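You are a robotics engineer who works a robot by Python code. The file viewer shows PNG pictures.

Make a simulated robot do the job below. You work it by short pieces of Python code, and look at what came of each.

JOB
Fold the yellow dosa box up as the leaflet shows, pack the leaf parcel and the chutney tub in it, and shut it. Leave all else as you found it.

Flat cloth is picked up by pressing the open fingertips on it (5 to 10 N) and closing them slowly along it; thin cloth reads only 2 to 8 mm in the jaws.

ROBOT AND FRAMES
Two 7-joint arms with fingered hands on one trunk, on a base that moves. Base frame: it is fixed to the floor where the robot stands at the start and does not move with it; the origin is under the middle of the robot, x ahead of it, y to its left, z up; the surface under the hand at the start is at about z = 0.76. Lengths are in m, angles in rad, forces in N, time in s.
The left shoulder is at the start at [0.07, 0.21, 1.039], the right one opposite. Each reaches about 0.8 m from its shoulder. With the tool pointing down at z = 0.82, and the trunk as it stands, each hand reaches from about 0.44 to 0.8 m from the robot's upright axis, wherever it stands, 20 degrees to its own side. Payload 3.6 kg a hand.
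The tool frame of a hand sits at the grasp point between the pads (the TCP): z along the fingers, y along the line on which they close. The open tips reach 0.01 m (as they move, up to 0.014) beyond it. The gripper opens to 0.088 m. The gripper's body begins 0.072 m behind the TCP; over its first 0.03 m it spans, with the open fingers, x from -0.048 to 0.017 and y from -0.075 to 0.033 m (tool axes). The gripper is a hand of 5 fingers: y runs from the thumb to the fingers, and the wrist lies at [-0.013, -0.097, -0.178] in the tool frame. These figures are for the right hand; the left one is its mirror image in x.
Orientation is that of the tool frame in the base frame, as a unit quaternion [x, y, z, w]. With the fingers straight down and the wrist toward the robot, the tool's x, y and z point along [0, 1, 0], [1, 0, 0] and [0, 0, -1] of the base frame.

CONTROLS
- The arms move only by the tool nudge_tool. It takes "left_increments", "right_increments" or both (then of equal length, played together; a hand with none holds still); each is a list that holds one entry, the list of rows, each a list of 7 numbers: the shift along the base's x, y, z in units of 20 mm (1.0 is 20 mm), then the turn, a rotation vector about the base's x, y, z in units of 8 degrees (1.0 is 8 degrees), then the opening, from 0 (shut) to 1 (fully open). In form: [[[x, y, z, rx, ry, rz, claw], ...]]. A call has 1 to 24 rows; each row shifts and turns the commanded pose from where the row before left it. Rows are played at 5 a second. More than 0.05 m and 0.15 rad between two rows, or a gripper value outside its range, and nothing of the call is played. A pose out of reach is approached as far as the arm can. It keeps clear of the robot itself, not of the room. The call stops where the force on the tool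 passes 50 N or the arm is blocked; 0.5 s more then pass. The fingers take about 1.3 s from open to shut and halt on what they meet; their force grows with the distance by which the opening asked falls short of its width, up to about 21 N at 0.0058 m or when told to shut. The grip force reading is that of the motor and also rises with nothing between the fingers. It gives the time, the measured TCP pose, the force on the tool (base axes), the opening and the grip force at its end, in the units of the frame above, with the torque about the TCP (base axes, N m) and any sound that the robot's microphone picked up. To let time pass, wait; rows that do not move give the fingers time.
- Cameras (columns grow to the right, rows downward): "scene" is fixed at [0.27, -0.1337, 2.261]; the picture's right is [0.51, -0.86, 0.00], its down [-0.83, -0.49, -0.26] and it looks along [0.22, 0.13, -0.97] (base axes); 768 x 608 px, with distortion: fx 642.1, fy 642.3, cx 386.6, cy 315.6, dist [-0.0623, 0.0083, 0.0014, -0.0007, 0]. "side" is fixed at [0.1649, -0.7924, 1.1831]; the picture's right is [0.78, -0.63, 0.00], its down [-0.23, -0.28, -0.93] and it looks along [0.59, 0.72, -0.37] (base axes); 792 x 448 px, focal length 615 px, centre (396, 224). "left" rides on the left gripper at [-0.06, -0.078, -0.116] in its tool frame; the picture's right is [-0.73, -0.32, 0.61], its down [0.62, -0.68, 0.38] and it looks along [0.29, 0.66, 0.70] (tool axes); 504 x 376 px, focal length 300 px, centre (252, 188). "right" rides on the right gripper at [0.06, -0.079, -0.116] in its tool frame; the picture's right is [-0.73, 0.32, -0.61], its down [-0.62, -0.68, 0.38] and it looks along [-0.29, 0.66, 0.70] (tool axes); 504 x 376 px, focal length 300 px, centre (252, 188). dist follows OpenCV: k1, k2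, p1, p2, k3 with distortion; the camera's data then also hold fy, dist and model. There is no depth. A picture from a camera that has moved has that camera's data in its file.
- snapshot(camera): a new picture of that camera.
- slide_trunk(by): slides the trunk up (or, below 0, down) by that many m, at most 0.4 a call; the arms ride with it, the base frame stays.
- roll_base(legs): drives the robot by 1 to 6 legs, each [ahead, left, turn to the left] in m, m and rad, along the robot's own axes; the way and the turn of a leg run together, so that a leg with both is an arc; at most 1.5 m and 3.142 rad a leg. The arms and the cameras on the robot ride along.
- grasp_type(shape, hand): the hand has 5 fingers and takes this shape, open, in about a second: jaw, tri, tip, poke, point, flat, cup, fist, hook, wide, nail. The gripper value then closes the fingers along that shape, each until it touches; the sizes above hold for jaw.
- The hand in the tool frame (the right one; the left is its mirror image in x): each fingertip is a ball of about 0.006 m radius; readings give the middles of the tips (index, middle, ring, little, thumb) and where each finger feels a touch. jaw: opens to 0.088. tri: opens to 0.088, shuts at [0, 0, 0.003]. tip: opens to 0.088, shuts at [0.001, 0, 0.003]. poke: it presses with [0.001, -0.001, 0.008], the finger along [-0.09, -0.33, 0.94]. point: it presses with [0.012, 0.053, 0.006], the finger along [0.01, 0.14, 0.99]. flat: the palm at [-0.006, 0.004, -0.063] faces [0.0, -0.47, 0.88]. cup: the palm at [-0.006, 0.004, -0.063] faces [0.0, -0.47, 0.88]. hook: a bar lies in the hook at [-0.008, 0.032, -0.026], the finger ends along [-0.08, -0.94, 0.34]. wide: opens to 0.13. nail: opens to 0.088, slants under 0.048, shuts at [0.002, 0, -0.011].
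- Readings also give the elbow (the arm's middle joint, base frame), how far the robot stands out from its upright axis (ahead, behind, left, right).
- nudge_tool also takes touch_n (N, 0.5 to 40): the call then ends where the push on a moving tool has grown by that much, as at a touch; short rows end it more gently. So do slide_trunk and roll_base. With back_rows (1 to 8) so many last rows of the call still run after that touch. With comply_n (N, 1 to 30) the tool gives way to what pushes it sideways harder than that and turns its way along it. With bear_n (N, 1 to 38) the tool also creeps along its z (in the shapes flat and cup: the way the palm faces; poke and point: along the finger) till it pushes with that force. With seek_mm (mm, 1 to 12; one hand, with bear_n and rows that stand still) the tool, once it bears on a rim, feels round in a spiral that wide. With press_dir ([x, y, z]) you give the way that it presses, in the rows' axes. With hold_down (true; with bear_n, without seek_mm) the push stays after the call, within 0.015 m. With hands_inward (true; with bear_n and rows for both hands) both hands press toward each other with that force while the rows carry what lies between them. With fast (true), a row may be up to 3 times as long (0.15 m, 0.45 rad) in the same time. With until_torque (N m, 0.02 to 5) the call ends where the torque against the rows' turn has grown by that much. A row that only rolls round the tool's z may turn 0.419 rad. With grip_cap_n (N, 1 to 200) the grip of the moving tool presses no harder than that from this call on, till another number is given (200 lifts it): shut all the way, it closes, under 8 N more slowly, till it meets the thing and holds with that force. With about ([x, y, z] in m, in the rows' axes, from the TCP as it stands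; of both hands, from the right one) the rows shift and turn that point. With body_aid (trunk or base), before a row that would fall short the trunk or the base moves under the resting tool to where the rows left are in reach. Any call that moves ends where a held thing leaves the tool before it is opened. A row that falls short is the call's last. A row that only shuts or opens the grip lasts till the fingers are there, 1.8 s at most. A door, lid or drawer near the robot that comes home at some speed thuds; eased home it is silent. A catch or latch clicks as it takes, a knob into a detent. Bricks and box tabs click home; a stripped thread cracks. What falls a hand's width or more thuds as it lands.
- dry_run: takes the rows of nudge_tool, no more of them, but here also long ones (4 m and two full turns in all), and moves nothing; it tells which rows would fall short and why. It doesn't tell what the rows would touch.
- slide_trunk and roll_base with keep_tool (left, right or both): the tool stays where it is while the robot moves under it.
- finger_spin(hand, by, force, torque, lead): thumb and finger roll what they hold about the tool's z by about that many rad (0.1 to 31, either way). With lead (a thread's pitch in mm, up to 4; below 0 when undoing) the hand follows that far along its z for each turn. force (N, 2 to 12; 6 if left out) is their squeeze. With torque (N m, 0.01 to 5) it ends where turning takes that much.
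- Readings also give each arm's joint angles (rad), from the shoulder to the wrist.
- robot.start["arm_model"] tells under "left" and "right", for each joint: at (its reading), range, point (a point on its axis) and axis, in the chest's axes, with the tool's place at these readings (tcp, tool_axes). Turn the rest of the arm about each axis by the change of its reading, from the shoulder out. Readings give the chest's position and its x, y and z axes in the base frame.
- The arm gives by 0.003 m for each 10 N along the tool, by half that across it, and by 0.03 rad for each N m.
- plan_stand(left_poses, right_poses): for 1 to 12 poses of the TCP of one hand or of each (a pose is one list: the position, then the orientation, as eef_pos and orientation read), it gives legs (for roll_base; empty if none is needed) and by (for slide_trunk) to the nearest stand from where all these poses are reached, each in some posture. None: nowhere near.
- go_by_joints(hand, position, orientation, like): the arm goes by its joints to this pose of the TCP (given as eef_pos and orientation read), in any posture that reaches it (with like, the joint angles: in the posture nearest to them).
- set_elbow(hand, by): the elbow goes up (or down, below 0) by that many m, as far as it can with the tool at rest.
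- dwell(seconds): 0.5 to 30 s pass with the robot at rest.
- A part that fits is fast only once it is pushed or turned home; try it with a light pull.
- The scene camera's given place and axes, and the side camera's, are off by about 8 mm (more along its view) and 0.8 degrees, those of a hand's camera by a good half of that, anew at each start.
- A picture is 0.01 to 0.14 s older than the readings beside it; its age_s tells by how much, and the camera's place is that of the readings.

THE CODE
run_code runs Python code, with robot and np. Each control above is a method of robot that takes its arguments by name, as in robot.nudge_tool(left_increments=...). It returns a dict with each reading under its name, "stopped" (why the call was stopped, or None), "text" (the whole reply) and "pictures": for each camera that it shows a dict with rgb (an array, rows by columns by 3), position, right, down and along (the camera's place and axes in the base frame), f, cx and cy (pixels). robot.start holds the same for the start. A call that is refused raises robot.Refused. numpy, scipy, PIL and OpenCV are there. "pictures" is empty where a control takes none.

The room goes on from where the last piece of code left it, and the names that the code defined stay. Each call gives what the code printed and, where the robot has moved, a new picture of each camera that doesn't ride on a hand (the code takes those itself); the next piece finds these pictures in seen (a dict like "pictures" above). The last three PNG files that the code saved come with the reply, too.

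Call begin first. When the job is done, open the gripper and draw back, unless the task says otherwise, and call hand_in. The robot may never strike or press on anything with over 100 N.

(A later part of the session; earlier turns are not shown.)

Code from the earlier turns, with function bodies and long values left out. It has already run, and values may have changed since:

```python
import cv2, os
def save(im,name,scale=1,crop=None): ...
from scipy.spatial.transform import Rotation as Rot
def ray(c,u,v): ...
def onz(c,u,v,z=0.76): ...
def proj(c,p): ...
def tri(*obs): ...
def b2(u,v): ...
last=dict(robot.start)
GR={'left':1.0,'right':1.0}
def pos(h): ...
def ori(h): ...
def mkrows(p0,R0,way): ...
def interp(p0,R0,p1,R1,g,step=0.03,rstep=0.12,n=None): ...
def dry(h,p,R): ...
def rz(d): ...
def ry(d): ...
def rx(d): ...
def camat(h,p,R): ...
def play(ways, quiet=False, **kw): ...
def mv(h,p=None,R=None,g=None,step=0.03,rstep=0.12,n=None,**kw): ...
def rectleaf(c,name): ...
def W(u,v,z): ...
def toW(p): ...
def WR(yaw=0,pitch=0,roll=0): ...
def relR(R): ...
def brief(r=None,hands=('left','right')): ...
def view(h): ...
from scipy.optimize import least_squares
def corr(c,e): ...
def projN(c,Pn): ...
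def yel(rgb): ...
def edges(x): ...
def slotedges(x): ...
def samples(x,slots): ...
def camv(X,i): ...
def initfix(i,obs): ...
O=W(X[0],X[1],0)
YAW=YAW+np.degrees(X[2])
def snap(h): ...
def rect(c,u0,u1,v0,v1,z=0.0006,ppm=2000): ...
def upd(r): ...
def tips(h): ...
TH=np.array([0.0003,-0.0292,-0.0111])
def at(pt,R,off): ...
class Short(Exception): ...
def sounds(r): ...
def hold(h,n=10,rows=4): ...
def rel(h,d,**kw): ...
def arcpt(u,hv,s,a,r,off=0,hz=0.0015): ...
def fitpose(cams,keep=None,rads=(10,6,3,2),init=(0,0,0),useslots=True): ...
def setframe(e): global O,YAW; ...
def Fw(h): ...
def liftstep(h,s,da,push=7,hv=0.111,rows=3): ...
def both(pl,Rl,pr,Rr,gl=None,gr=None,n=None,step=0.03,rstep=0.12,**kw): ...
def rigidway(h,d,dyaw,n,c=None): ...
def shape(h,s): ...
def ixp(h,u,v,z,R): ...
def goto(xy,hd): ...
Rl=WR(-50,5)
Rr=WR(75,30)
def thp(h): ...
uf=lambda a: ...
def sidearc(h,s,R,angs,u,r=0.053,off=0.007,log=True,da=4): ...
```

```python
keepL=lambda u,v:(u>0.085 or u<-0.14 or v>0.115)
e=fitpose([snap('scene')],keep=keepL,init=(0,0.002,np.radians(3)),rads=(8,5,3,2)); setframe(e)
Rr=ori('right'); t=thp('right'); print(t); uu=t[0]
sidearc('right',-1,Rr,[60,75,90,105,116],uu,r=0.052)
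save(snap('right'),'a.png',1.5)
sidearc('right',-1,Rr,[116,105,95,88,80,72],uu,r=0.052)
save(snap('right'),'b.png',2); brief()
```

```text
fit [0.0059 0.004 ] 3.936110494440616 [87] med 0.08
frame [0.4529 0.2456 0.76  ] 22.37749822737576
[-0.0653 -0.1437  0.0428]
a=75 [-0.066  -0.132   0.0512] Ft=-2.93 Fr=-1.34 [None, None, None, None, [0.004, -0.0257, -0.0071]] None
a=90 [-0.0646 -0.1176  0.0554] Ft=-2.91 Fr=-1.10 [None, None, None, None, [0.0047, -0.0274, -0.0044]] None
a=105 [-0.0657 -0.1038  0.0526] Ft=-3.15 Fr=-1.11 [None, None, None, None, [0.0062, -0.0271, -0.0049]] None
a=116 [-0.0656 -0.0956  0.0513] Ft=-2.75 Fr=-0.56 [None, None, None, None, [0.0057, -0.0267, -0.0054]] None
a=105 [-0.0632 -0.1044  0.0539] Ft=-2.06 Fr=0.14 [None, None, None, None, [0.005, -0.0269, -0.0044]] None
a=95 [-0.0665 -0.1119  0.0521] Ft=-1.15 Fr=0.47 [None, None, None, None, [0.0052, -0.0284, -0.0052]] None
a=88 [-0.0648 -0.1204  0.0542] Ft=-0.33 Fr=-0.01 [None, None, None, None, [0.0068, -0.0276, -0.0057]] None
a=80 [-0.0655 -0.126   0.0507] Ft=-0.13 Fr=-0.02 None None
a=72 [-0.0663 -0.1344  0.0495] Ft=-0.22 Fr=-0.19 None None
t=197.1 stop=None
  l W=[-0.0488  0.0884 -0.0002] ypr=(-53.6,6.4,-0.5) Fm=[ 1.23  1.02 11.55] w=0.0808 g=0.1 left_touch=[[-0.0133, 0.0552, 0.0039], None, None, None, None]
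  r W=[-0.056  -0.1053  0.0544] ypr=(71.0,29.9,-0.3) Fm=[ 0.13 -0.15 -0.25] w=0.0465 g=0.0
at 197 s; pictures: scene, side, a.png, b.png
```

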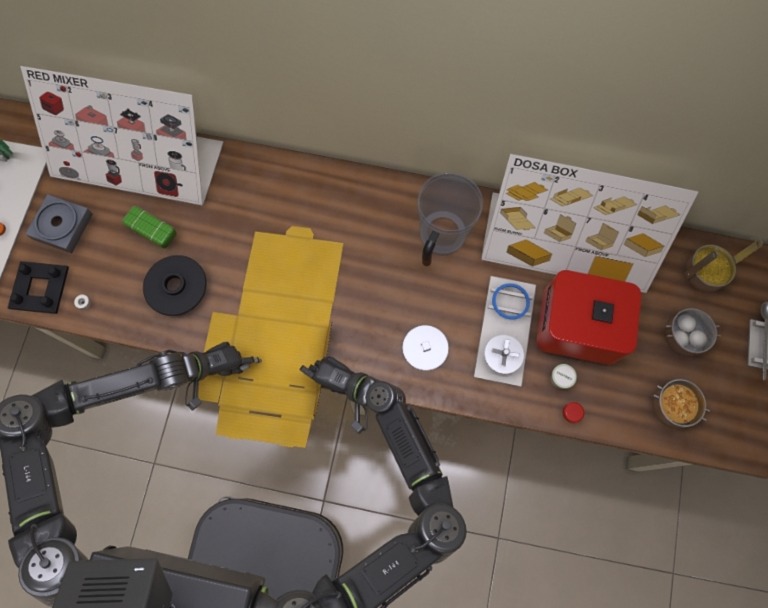

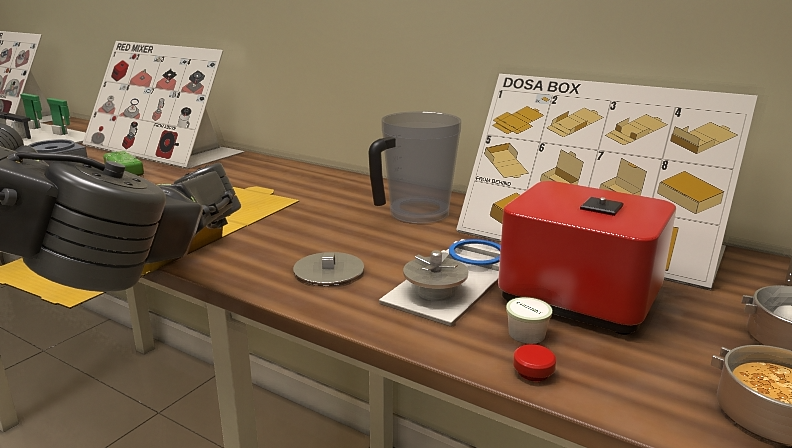

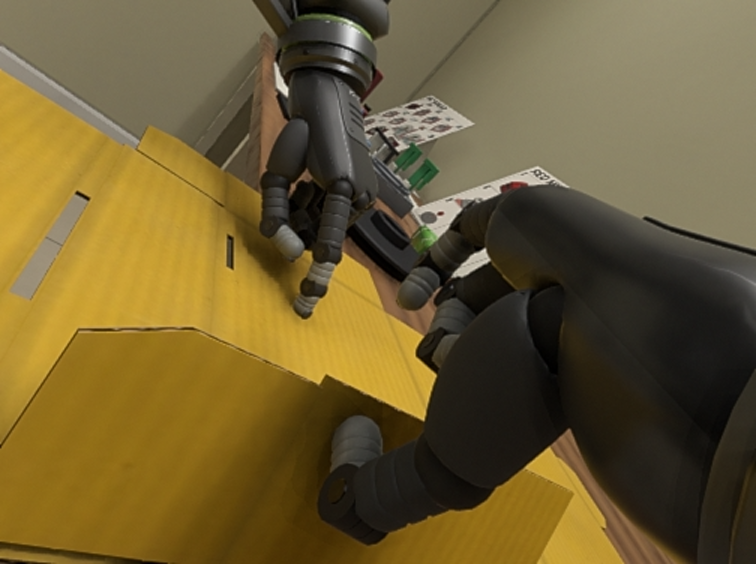

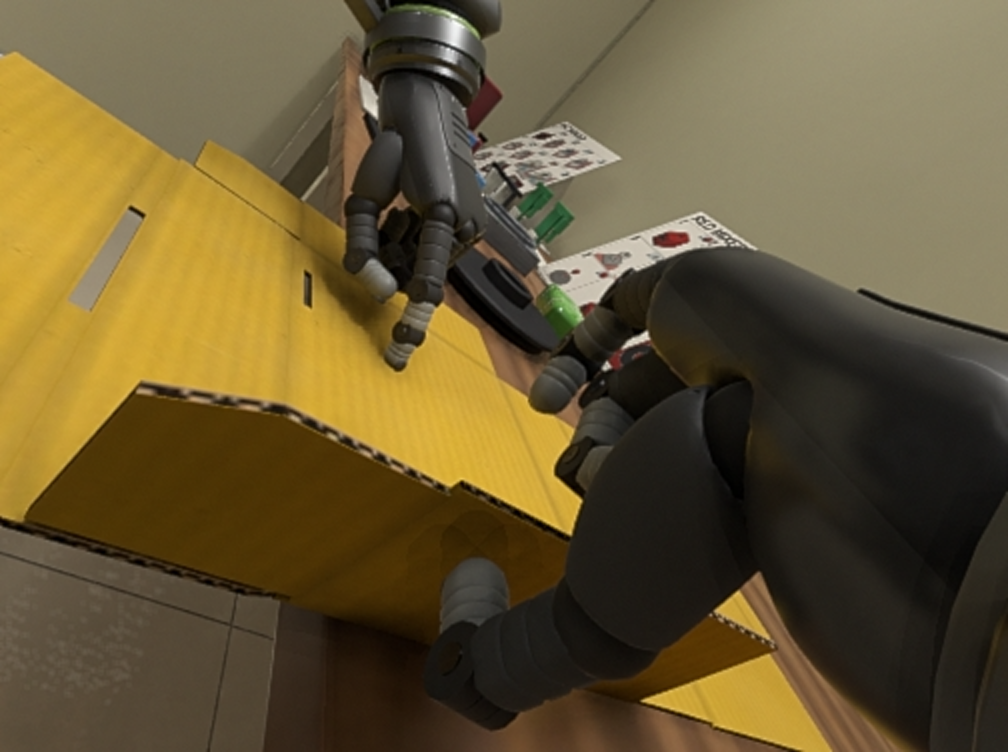

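```python
A=dict(sR=88,sL=0,eR=0,eL=0,f=0,t1=0,t2=0,b=0,l=0,tab=0)
HZ=0.0005
def panels(A):
    out={}
    def rot(ax,d): return Rot.from_rotvec(np.array(ax,float)*np.radians(d))
    def T(R,o): return lambda q: R.apply(np.array(q,float))+o
    z=np.array([0,0,HZ])
    out['floor']=np.array([(-.0805,.111,0),(.0805,.111,0),(.0805,-.111,0),(-.0805,-.111,0)])+z
    for s,k in((1,'L'),(-1,'R')):
        R=rot((s,0,0),A['s'+k]);t=T(R,z+[0,s*.111,0])
        out['s'+k]=t([(-.077,0,0),(.0795,0,0),(.0795,s*.063,0),(-.077,s*.063,0)])
        t2=T(R*rot((0,1,0),A['e'+k]),t((-.077,0,0)))
        out['e'+k]=t2([(0,s*.003,0),(0,s*.0595,0),(-.040,s*.0595,0),(-.059,s*.050,0),(-.059,s*.003,0)])
        out['slot'+k]=np.array([(-.0739,s*.0432,0),(-.0694,s*.0432,0),(-.0694,s*.0797,0),(-.0739,s*.0797,0)])+z
    R=rot((0,1,0),A['f']);t=T(R,z+[-.0805,0,0]);out['f']=t([(0,.113,0),(-.0615,.113,0),(-.0615,-.113,0),(0,-.113,0)])
    R=R*rot((0,1,0),A['t1']);t=T(R,t((-.0615,0,0)));out['t1']=t([(0,.109,0),(-.0087,.109,0),(-.0087,-.109,0),(0,-.109,0)])
    out['slotT']=t([(-.001,.038,0),(-.0068,.038,0),(-.0068,-.038,0),(-.001,-.038,0)])
    R=R*rot((0,1,0),A['t2']);t=T(R,t((-.0087,0,0)))
    half=[(0,.109),(-.059,.106),(-.059,.0785),(-.062,.077),(-.062,.046),(-.059,.0445)]
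    out['t2']=t([(a,b,0) for a,b in half]+[(a,-b,0) for a,b in half[::-1]])
    R=rot((0,-1,0),A['b']);t=T(R,z+[.0805,0,0]);out['b']=t([(0,.1115,0),(.0645,.1115,0),(.0645,-.1115,0),(0,-.1115,0)])
    R=R*rot((0,-1,0),A['l']);t=T(R,t((.0645,0,0)));out['l']=t([(0,.113,0),(.158,.113,0),(.158,-.113,0),(0,-.113,0)])
    R=R*rot((0,-1,0),A['tab']);t=T(R,t((.158,0,0)));out['tab']=t([(0,.035,0),(.012,.035,0),(.028,.024,0),(.028,-.024,0),(.012,-.035,0),(0,-.035,0)])
    return out
def WW(Q): return O+rz(YAW).apply(np.array(Q,float))
def overlay(c,A,scale=2,crop=None,keys=None,raw=False):
    im=cv2.resize(c['rgb'],None,fx=scale,fy=scale,interpolation=cv2.INTER_CUBIC)
    if not raw:
      for k,Q in panels(A).items():
        if keys and k not in keys: continue
        Q=WW(Q)
        for a,b in zip(Q,np.roll(Q,-1,0)):
            L=a+np.linspace(0,1,12)[:,None]*(b-a); L=L[(L-c['position'])@c['along']>0.02]
            if len(L)<2: continue
            uv=((projN(c,L)+.5)*scale-.5)*16
            cv2.polylines(im,[np.clip(uv,-1e6,1e6).astype(np.int32)],False,(0,90,255),1,cv2.LINE_AA,4)
    if crop: im=im[crop[1]*scale:crop[3]*scale,crop[0]*scale:crop[2]*scale]
    return im
e=fitpose([snap('scene')],keep=keepL,rads=(4,3,2)); setframe(e)
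cr=snap('right');cl=snap('left')
save(overlay(cr,A),'a.png');save(overlay(cl,A),'b.png')
```

```text
fit [-0.0014  0.0001] -0.4279257281565248 [87] med 0.09
frame [0.4516 0.2451 0.76  ] 21.949572499219236
at 197 s; pictures: a.png, b.png
```

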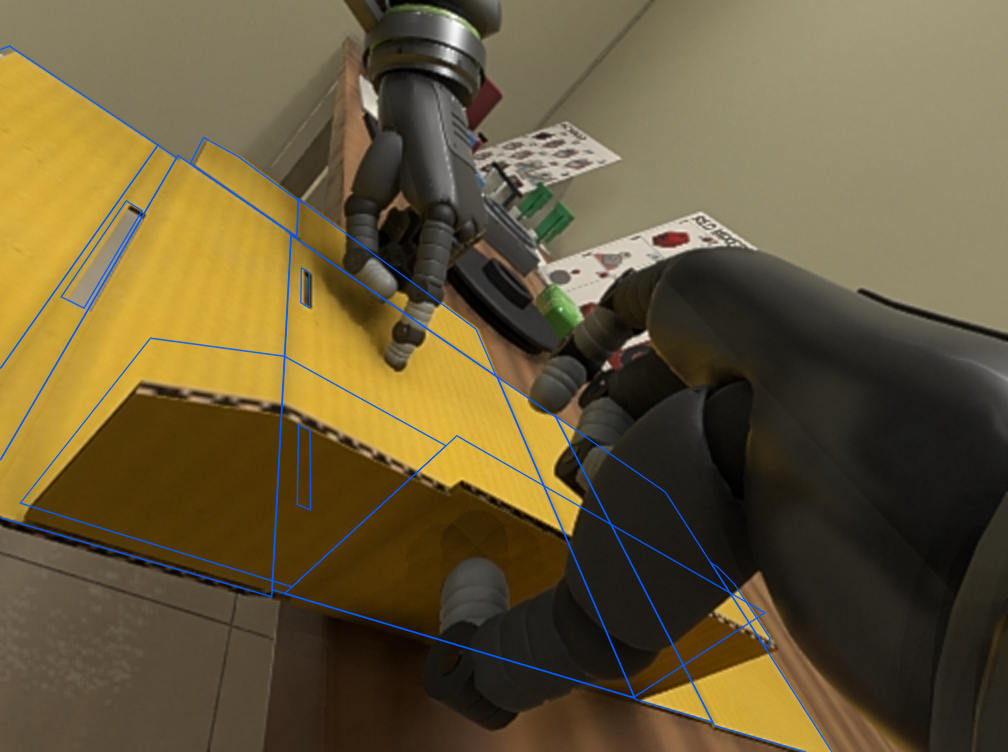

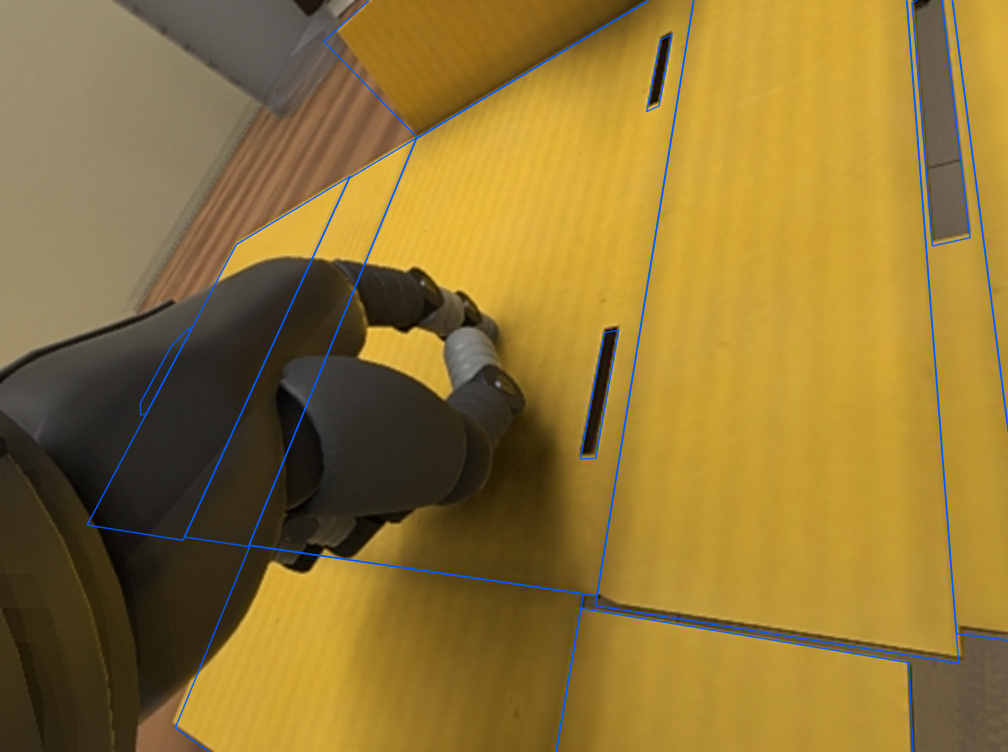

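```python
def fitang(obs,keys,scale=2,pose=False):
    global A
    def f(x):
        B=dict(A);B.update(zip(keys,x));Pn=panels(B)
        return np.concatenate([projN(c,WW(Pn[k][i])[None])[0]-((np.array([u,v])+.5)/scale-.5) for c,k,i,u,v in obs])
    s=least_squares(f,[A[k] for k in keys]);A.update(zip(keys,s.x));print(dict(zip(keys,s.x.round(1))),s.fun.round(1))
fitang([(cr,'sR',3,459,484),(cr,'sR',2,773,644),(cr,'eR',3,141,384),(cl,'sR',2,337,31)],['sR','eR'])
sidearc('right',-1,Rr,[72,100,124,100,76],uu,r=0.052,da=5)
cr=snap('right');cl=snap('left');A['sR']=90;A['eR']=0
save(overlay(cr,A,keys=['sR','eR','floor']),'a.png');save(overlay(cl,A),'b.png')
```

```text
{'sR': np.float64(76.8), 'eR': np.float64(-0.7)} [ 1.8 -2.1  4.1  0.8 -4.9 -2.2 -1.  -1.8]
a=100 [-0.0647 -0.1089  0.0532] Ft=-1.60 Fr=-0.62 [None, None, None, None, [0.0045, -0.0269, -0.0054]] None
a=124 [-0.0647 -0.088   0.0493] Ft=-3.12 Fr=-1.07 [None, None, None, None, [0.0048, -0.0281, -0.0052]] None
a=100 [-0.0666 -0.1072  0.0547] Ft=-0.87 Fr=0.09 [None, None, None, None, [0.0047, -0.0276, -0.0045]] None
a=76 [-0.0658 -0.1314  0.0507] Ft=0.21 Fr=-0.03 None None
at 205 s; pictures: scene, side, a.png, b.png
```

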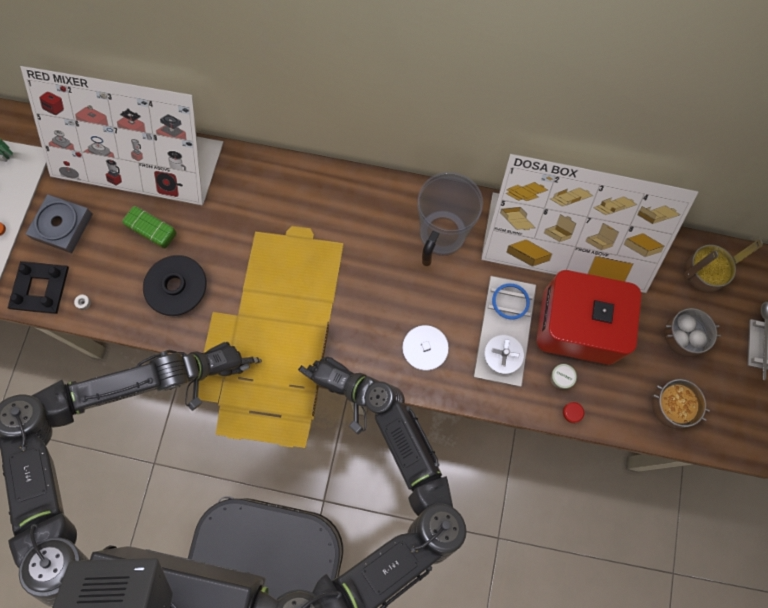

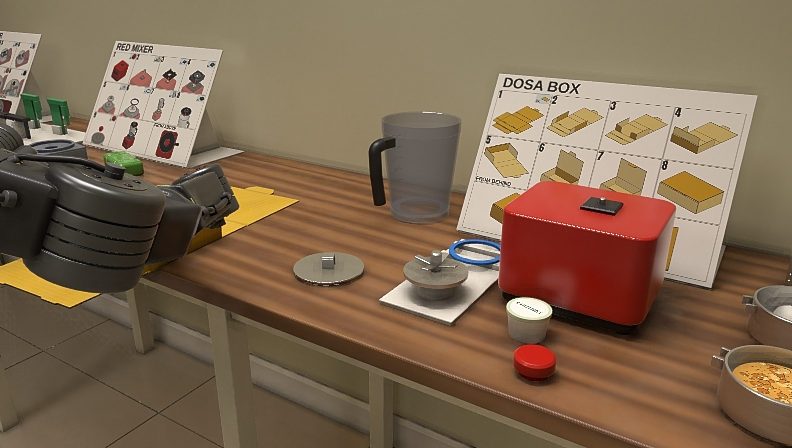

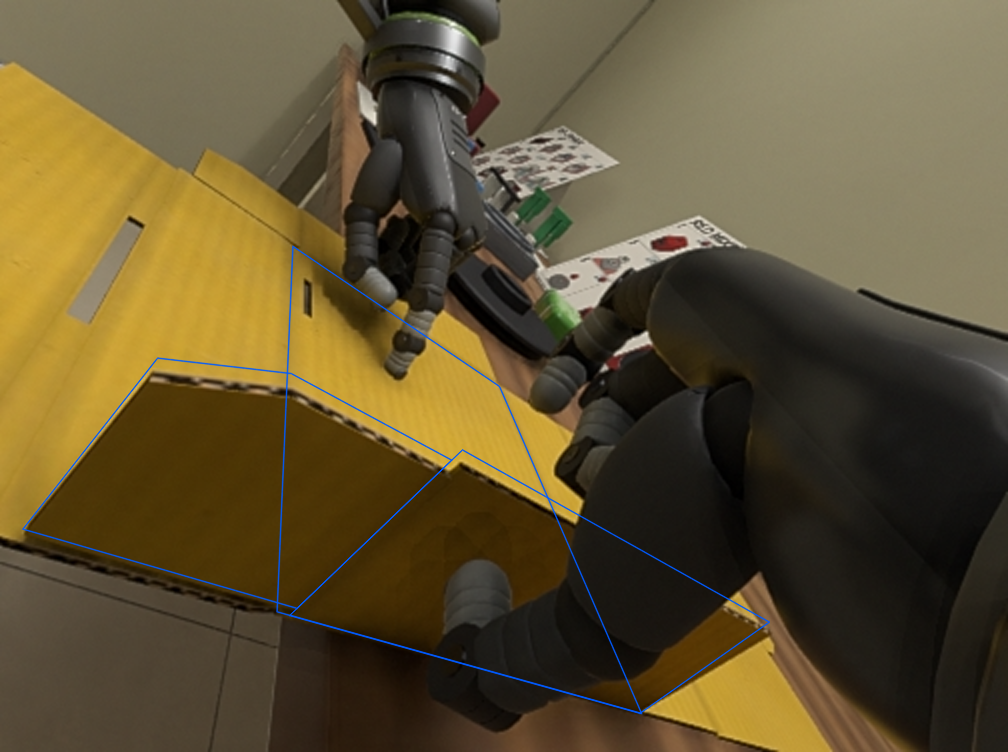

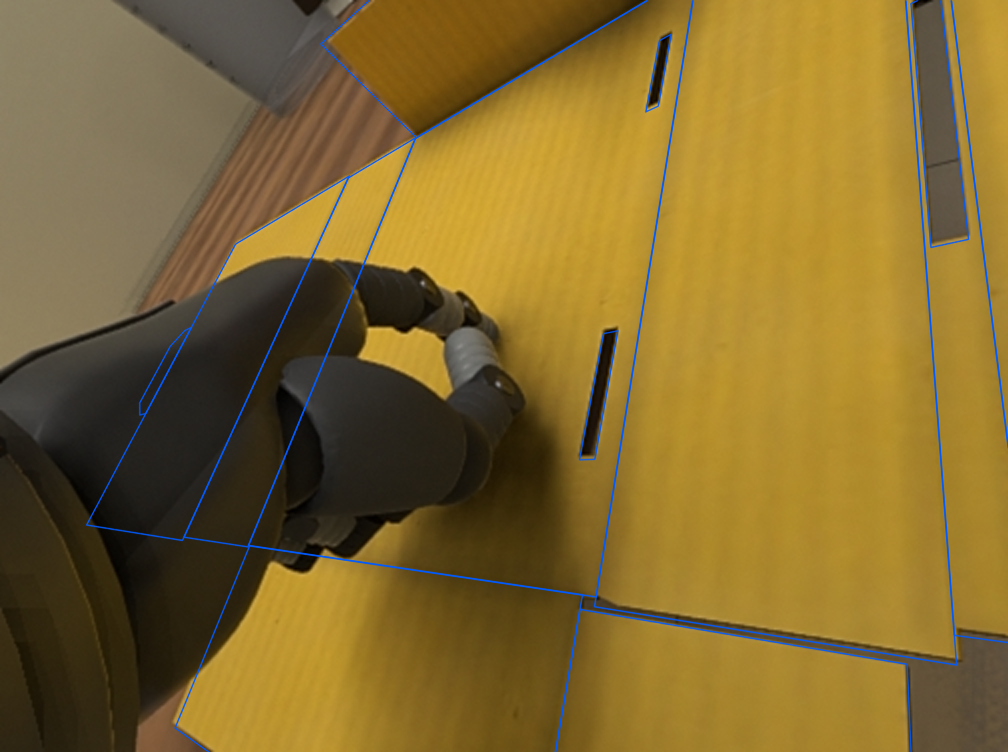

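```python
sidearc('right',-1,Rr,[76,100,127.5,100,76],uu,r=0.052,da=5)
cr=snap('right');save(overlay(cr,A,keys=['sR','eR','floor']),'a.png')
rel('right',(0,-0.02,0.06))
rel('left',(0,0,0.04))
mv('left',W(-0.07,0.19,0.13),WR(-60,20))
shape('left','nail'); mv('left',g=0.53,n=4)
mv('right',W(-0.05,-0.13,0.16),WR(45,5))
shape('right','point')
e=fitpose([snap('scene')],keep=keepL,rads=(4,3,2)); setframe(e)
save(overlay(snap('left'),A),'b.png')
```

```text
a=100 [-0.0647 -0.1093  0.0521] Ft=-1.15 Fr=-0.36 [None, None, None, None, [0.0049, -0.0269, -0.004]] None
a=127 [-0.0654 -0.0854  0.0479] Ft=-3.07 Fr=-1.19 [None, None, None, None, [0.0057, -0.028, -0.005]] None
a=100 [-0.0665 -0.1079  0.0551] Ft=-0.83 Fr=0.07 [None, None, None, None, [0.0055, -0.0277, -0.0048]] None
a=76 [-0.0644 -0.1304  0.0489] Ft=-0.03 Fr=0.01 None None
t=213.3 stop=None
  r W=[-0.0537 -0.1206  0.1148] ypr=(71.6,29.8,-0.1) F=[0.07 0.19 0.9 ] w=0.0446 g=0.1
t=214.3 stop=None
  l W=[-0.0482  0.0888  0.035 ] ypr=(-53.6,5.2,-0.3) F=[-0.21 -0.78 -0.2 ] w=0.0806 g=0.1
t=215.9 stop=None
  l W=[-0.0727  0.1901  0.13  ] ypr=(-59.7,20.1,-0.0) F=[-0.22 -0.02 -0.9 ] w=0.0806 g=0.0
left nail [[-0.0003, 0.0499, 0.0017], [0.0076, -0.0043, -0.0405], [0.0209, -0.0074, -0.049], [0.0323, -0.008, -0.0531], [-0.0006, -0.0473, 0.0019]]
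t=219.1 stop=None
  l W=[-0.0727  0.19    0.1301] ypr=(-59.7,20.1,-0.1) Fm=[-0.04 -0.05 -0.06] w=0.0473 g=0.1
t=220.9 stop=None
  r W=[-0.0504 -0.1303  0.1606] ypr=(44.9,5.1,-0.4) F=[0.52 0.22 0.1 ] w=0.0448 g=0.0
right point [[0.0115, 0.054, 0.0001], [-0.0082, -0.0072, -0.0441], [-0.0205, -0.0077, -0.0484], [-0.0307, -0.0097, -0.0515], [0.0145, 0.0293, -0.0246]]
fit [-0.0038  0.0039] -0.25933351197981774 [95] med 0.07
frame [0.4465 0.2473 0.76  ] 21.690238987239418
at 222 s; pictures: scene, side, a.png, b.png
```

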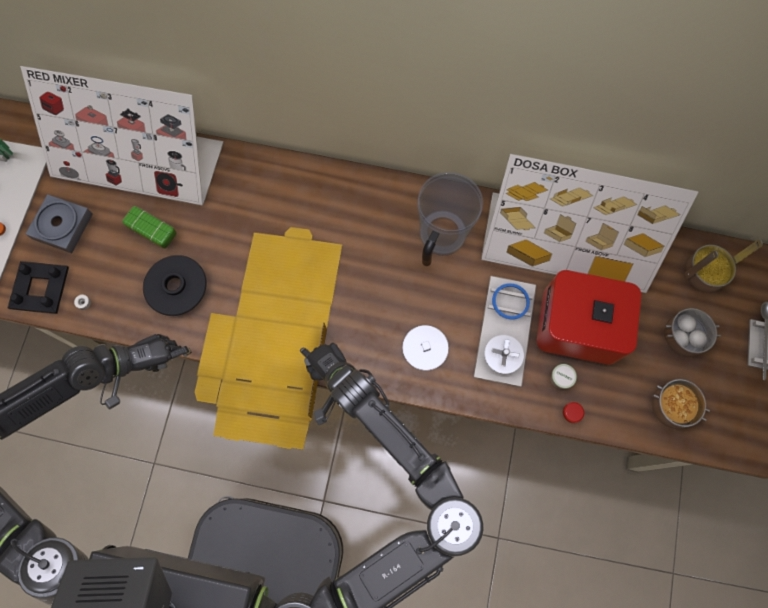

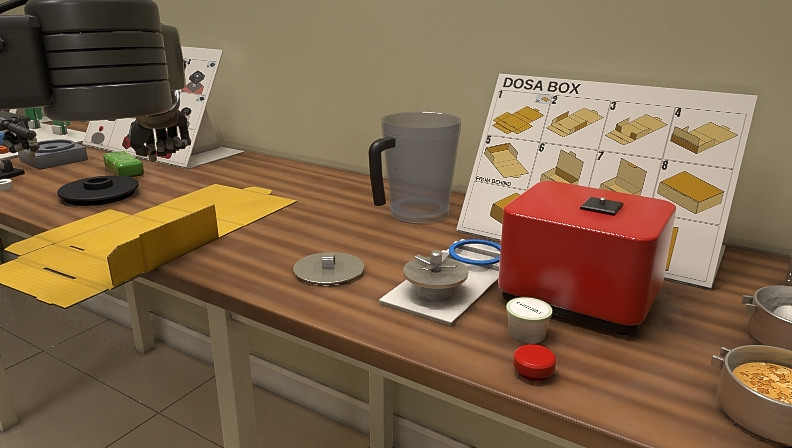

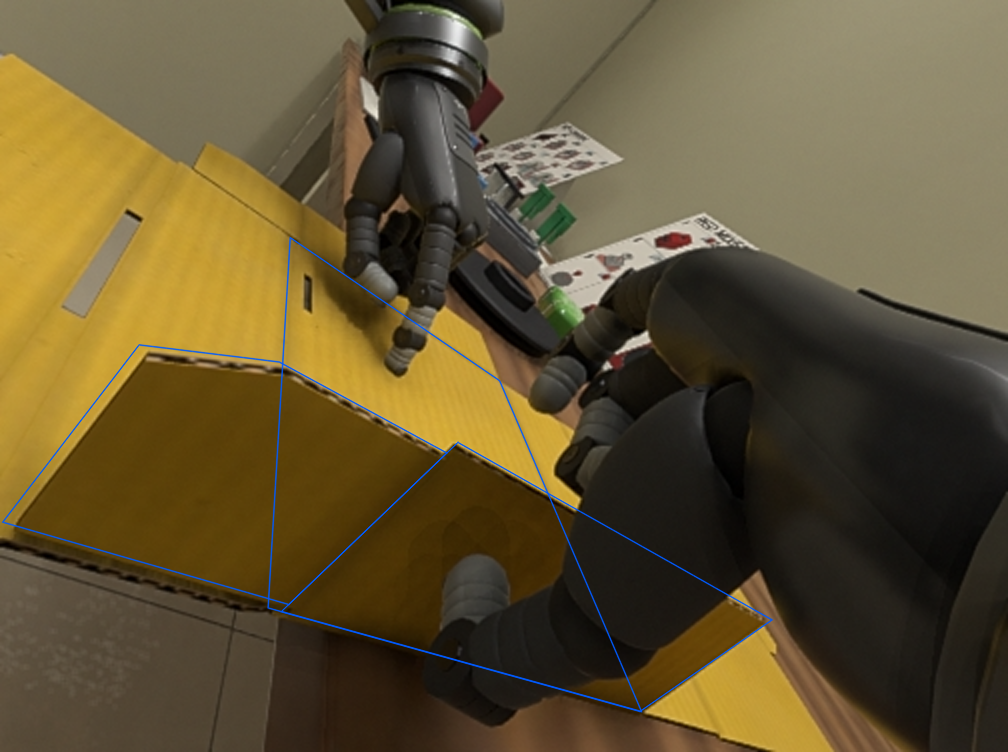

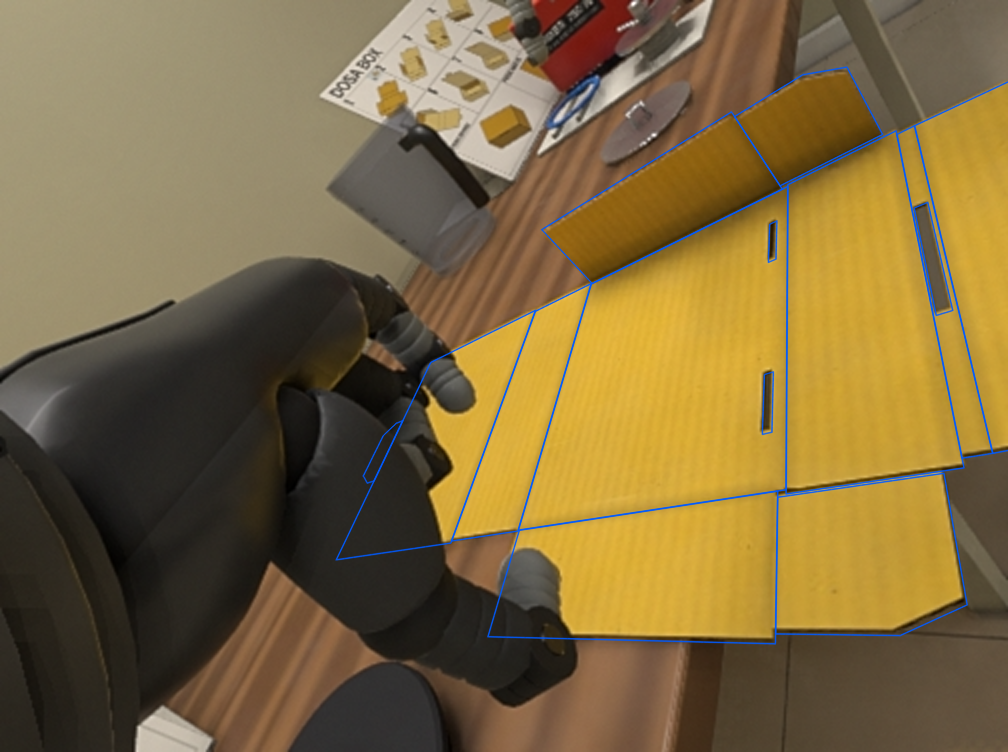

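```python
print(toW(onz(snap('left'),688/2,690/2,0.76)))
Rr=WR(20,2)
mv('right',ixp('right',-0.03,-0.015,0.10,Rr),Rr)
mv('right',ixp('right',-0.03,-0.015,0.014,Rr),Rr,step=0.02)
mv('right',ixp('right',-0.03,-0.015,0.0,Rr),Rr,step=0.002,touch_n=3)
hold('right',11,6); print(tips('right'))
Rl=WR(-75,30)
mv('left',at(W(-0.066,0.195,0.06),Rl,TH),Rl)
mv('left',at(W(-0.066,0.193,0.02),Rl,TH),Rl)
mv('left',at(W(-0.066,0.192,-0.011),Rl,TH),Rl,step=0.005,touch_n=3); print(tips('left'))
assert not last['stopped']
mv('left',at(W(-0.066,0.164,-0.010),Rl,TH),Rl,step=0.004,touch_n=4); print(thp('left'))
assert not last['stopped']
sidearc('left',1,Rl,[-3,15,30,60],-0.066)
save(overlay(snap('left'),A),'b.png'); brief()
```

```text
[-0.0438  0.1921  0.    ]
t=223.9 stop=None
  r W=[-0.0768 -0.0439  0.097 ] ypr=(20.1,2.2,0.2) F=[ 0.19 -0.61  0.6 ] w=0.0805 g=0.0
t=225.4 stop=None
  r W=[-0.0743 -0.0435  0.0117] ypr=(20.3,2.0,0.3) F=[-0.    0.54  0.7 ] w=0.0805 g=0.0
t=227.1 stop=stopped in row 6 (right hand): the force on the tool changed by as much as was asked; the commanded pose now lies on the row's line, as far along as the tool got
  r W=[-0.0755 -0.0439  0.0058] ypr=(20.2,2.1,-0.5) F=[ 0.37 -0.15  1.  ] w=0.0000 g=0.0 right_touch=[[0.0106, 0.0532, 0.004], None, None, None, None]
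t=228.4 stop=None
  r W=[-0.0776 -0.0454  0.0034] ypr=(20.2,3.0,-0.3) Fm=[-1.24 -1.19  7.25] w=0.0000 g=0.1 right_touch=[[0.0135, 0.0568, 0.0035], None, None, None, None]
[[-0.0308 -0.0166  0.0072]
 [-0.0831 -0.0555  0.0511]
 [-0.0806 -0.0689  0.056 ]
 [-0.0763 -0.0781  0.0584]
 [-0.0596 -0.0224  0.0282]]
t=229.6 stop=None
  l W=[-0.0603  0.164   0.0652] ypr=(-75.0,30.4,-0.2) F=[-0.33  0.24  1.  ] w=0.0473 g=0.1
t=231.4 stop=None
  l W=[-0.0567  0.1628  0.0246] ypr=(-74.9,29.7,-0.3) F=[-0.19  0.61  0.8 ] w=0.0473 g=0.0
t=233.4 stop=None
  l W=[-0.0578  0.1603 -0.0064] ypr=(-74.9,29.8,0.3) F=[ 0.35 -0.46  0.3 ] w=0.0473 g=0.0
[[-0.0528  0.1411  0.0174]
 [-0.0569  0.1837  0.0263]
 [-0.0452  0.1922  0.0309]
 [-0.0364  0.1987  0.0354]
 [-0.0675  0.1907 -0.0117]]
t=236.2 stop=None
  l W=[-0.0591  0.1373 -0.004 ] ypr=(-75.4,30.3,0.2) F=[ 0.52 -0.85 -0.2 ] w=0.0473 g=0.1
[-0.0665  0.1672 -0.0092]
a=15 [-0.0643  0.1633  0.0078] Ft=-3.22 Fr=-1.36 [None, None, None, None, [-0.0001, -0.0264, -0.0146]] None
a=30 [-0.0676  0.1596  0.021 ] Ft=-4.10 Fr=-2.52 [None, None, None, None, [-0.0005, -0.0259, -0.0136]] None
a=60 [-0.0659  0.1451  0.0448] Ft=-3.56 Fr=-2.41 [None, None, None, None, [-0.0009, -0.0248, -0.0113]] None
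t=243.1 stop=None
  l W=[-0.0582  0.1152  0.0498] ypr=(-75.0,29.9,0.1) Fm=[-0.59  1.88 -3.87] w=0.0475 g=0.0 left_touch=[None, None, None, None, [-0.0009, -0.0248, -0.0113]]
  r W=[-0.0769 -0.0441  0.0052] ypr=(20.3,3.1,-0.1) Fm=[ 0.35  0.14 10.03] w=0.0000 g=0.1 right_touch=[[0.0131, 0.0544, 0.0037], None, None, None, None]
at 243 s; pictures: scene, side, b.png
```

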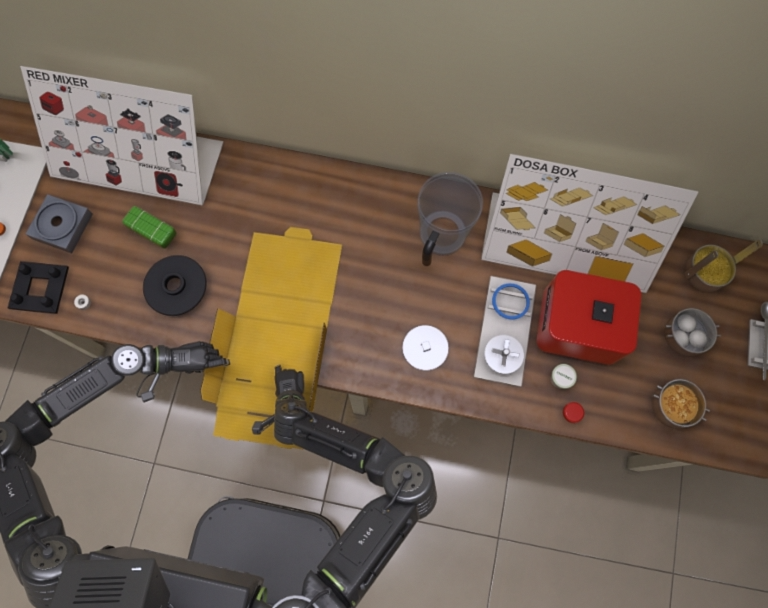

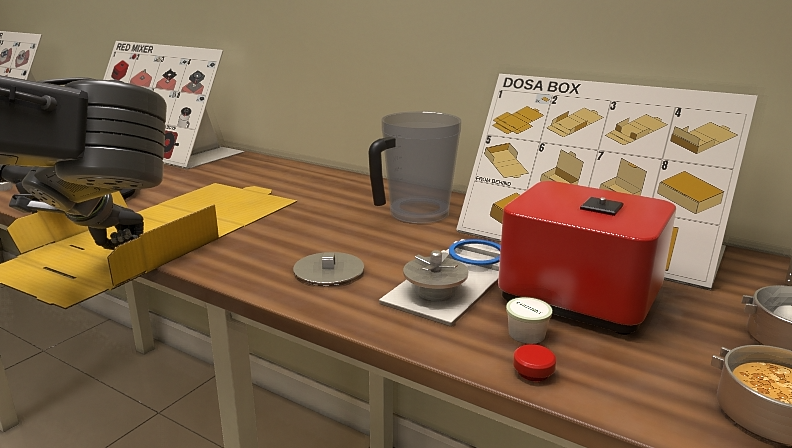

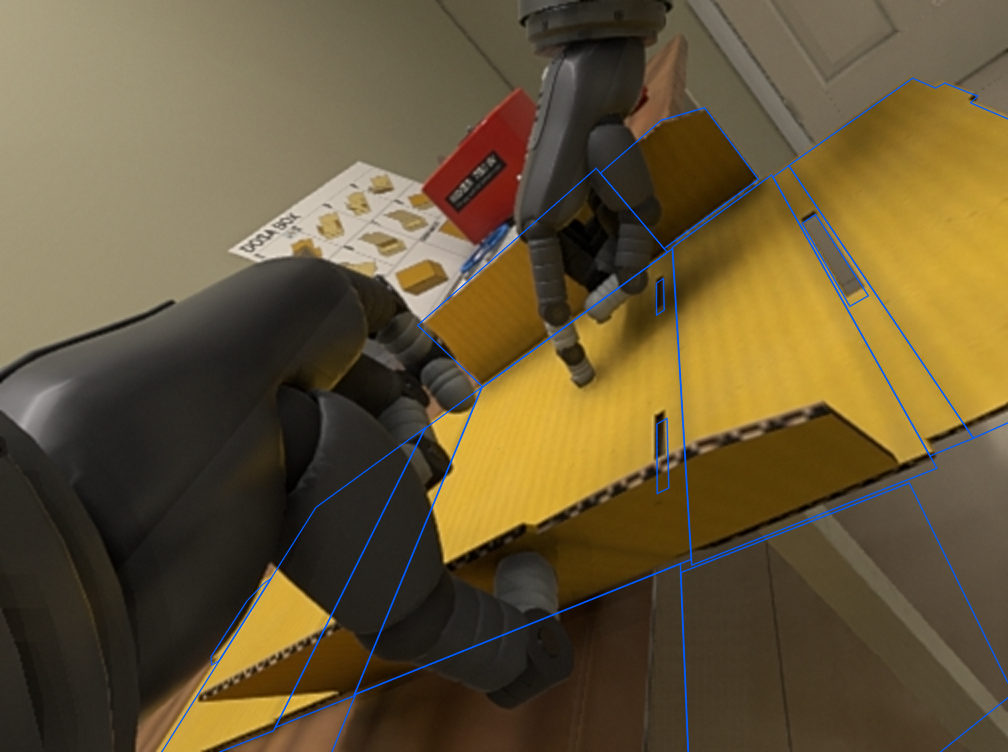

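```python
sidearc('left',1,Rl,[60,90,110,123,100,76],-0.066,r=0.052,da=5)
keepC=lambda u,v:(u>0.085 or u<-0.14)
e=fitpose([snap('scene')],keep=keepC,rads=(4,3,2)); setframe(e)
A['sL']=90; cl=snap('left')
save(overlay(cl,A),'b.png'); brief()
```

```text
a=90 [-0.0647  0.1185  0.0537] Ft=-3.20 Fr=-1.34 [None, None, None, None, [-0.0051, -0.0268, -0.0049]] None
a=110 [-0.0672  0.0988  0.0536] Ft=-2.72 Fr=-0.64 [None, None, None, None, [-0.0061, -0.0269, -0.0045]] None
a=123 [-0.0676  0.0879  0.0505] Ft=-3.15 Fr=-0.02 [None, None, None, None, [-0.0064, -0.0283, -0.005]] None
a=100 [-0.0643  0.1081  0.0524] Ft=-0.82 Fr=0.61 [None, None, None, None, [-0.0056, -0.0283, -0.0048]] None
a=76 [-0.0658  0.1317  0.0491] Ft=-0.00 Fr=0.03 None None
fit [ 0.     -0.0006] 0.2704786241498824 [58] med 0.08
frame [0.4468 0.2468 0.76  ] 21.9607176113893
t=252.0 stop=None
  l W=[-0.0577  0.1027  0.0542] ypr=(-75.4,30.2,0.1) Fm=[-0.05  0.01  0.03] w=0.0459 g=0.1
  r W=[-0.0758 -0.0451  0.0029] ypr=(20.0,3.2,-0.3) Fm=[-0.76 -1.45 10.5 ] w=0.0002 g=0.1 right_touch=[[0.0138, 0.0553, 0.0038], None, None, None, None]
at 252 s; pictures: scene, side, b.png
```

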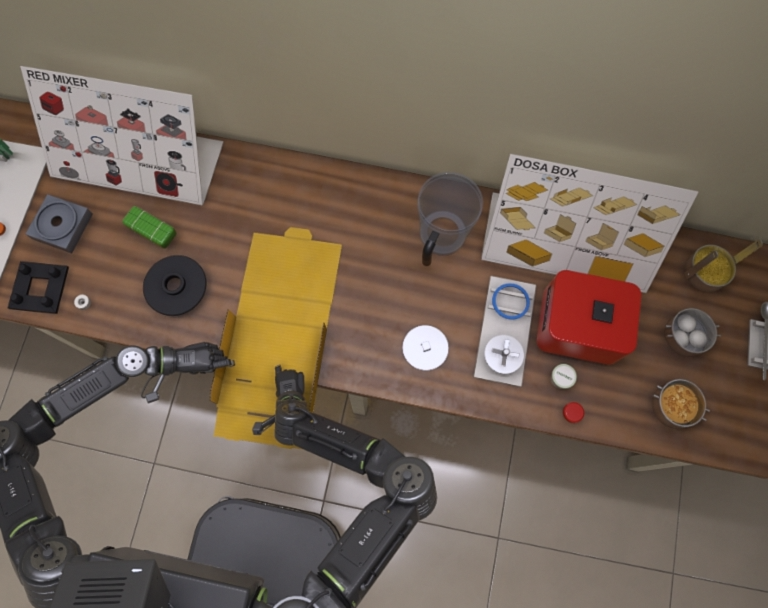

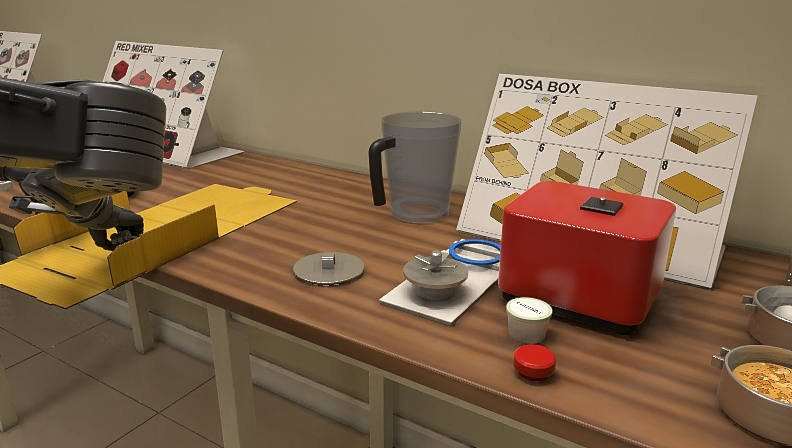

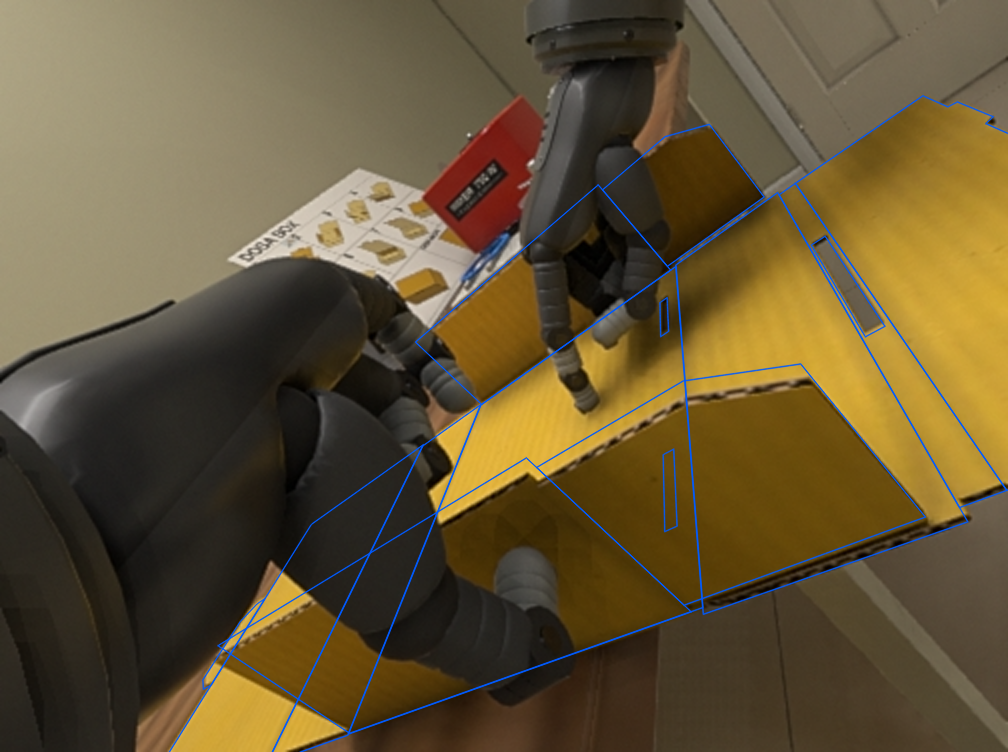

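```python
sidearc('left',1,Rl,[76,100,127.5,100,76],-0.066,r=0.052,da=5)
cl=snap('left');save(overlay(cl,A),'a.png')
def earpose(s,a,r=0.044,off=0.0075,z=0.042):
    t=np.radians(a); d=np.array([-np.cos(t),-s*np.sin(t)]); nrm=np.array([-np.sin(t),s*np.cos(t)])
    q=np.array([-0.077,s*0.111])+d*r+nrm*off
    R=WR(-s*np.interp(a,[10,120],[75,28]),38)
    return at(W(q[0],q[1],z),R,TH),R,nrm
def eararc(h,s,angs,da=5,**kw):
    for a0,a1 in zip(angs[:-1],angs[1:]):
        n=max(1,int(np.ceil(abs(a1-a0)/da)))
        way=[earpose(s,a,**kw)[:2]+(GR[h],) for a in np.linspace(a0,a1,n+1)[1:]]
        assert np.linalg.norm(way[0][0]-pos(h))<0.02
        rr=play({h:way+[way[-1]]*3},quiet=True); F=Fw(h)
        print('a=%d'%a1,thp(h),'Fn=%.2f'%(F[:2]@earpose(s,a1)[2]),F.round(1),last.get(h+'_touch'),rr['stopped'])
        if rr['stopped'] or np.linalg.norm(F)>9: raise Short()
p,R,_=earpose(1,-15); mv('left',p,R,step=0.015)
eararc('left',1,[-15,20,45,70])
save(overlay(snap('left'),A),'b.png'); brief()
```

```text
a=100 [-0.0671  0.1096  0.0545] Ft=-1.26 Fr=-0.17 [None, None, None, None, [-0.0048, -0.0275, -0.004]] None
a=127 [-0.0659  0.0855  0.0487] Ft=-3.42 Fr=-1.30 [None, None, None, None, [-0.0049, -0.0274, -0.0059]] None
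a=100 [-0.0662  0.1064  0.0523] Ft=-0.67 Fr=0.35 [None, None, None, None, [-0.005, -0.0279, -0.005]] None
a=76 [-0.0648  0.1304  0.049 ] Ft=0.06 Fr=-0.08 None None
t=260.9 stop=None
  l W=[-0.1102  0.1019  0.0516] ypr=(-74.7,38.1,0.1) F=[ 0.74  0.24 -0.4 ] w=0.0480 g=0.0
a=20 [-0.1223  0.1024  0.0429] Fn=1.53 [-0.3  1.5 -0.4] [None, None, None, None, [0.0028, -0.0267, -0.0041]] None
a=45 [-0.113   0.0859  0.0414] Fn=3.84 [-2.5  2.9 -0.8] [None, None, None, None, [0.0034, -0.0273, -0.0042]] None
a=70 [-0.1001  0.0733  0.0426] Fn=7.76 [-5.8  6.8  0.9] [None, None, None, None, [0.0031, -0.026, -0.0039]] None
t=266.8 stop=None
  l W=[-0.0809  0.0504  0.0516] ypr=(-49.3,37.5,0.4) Fm=[-5.78  6.83  0.92] w=0.0473 g=0.1 left_touch=[None, None, None, None, [0.0031, -0.026, -0.0039]]
  r W=[-0.0756 -0.0449  0.0029] ypr=(19.5,3.2,-0.2) Fm=[ 2.88 -3.92 10.18] w=0.0000 g=0.0 right_touch=[[0.014, 0.0562, 0.0042], None, None, None, None]
at 267 s; pictures: scene, side, a.png, b.png
```

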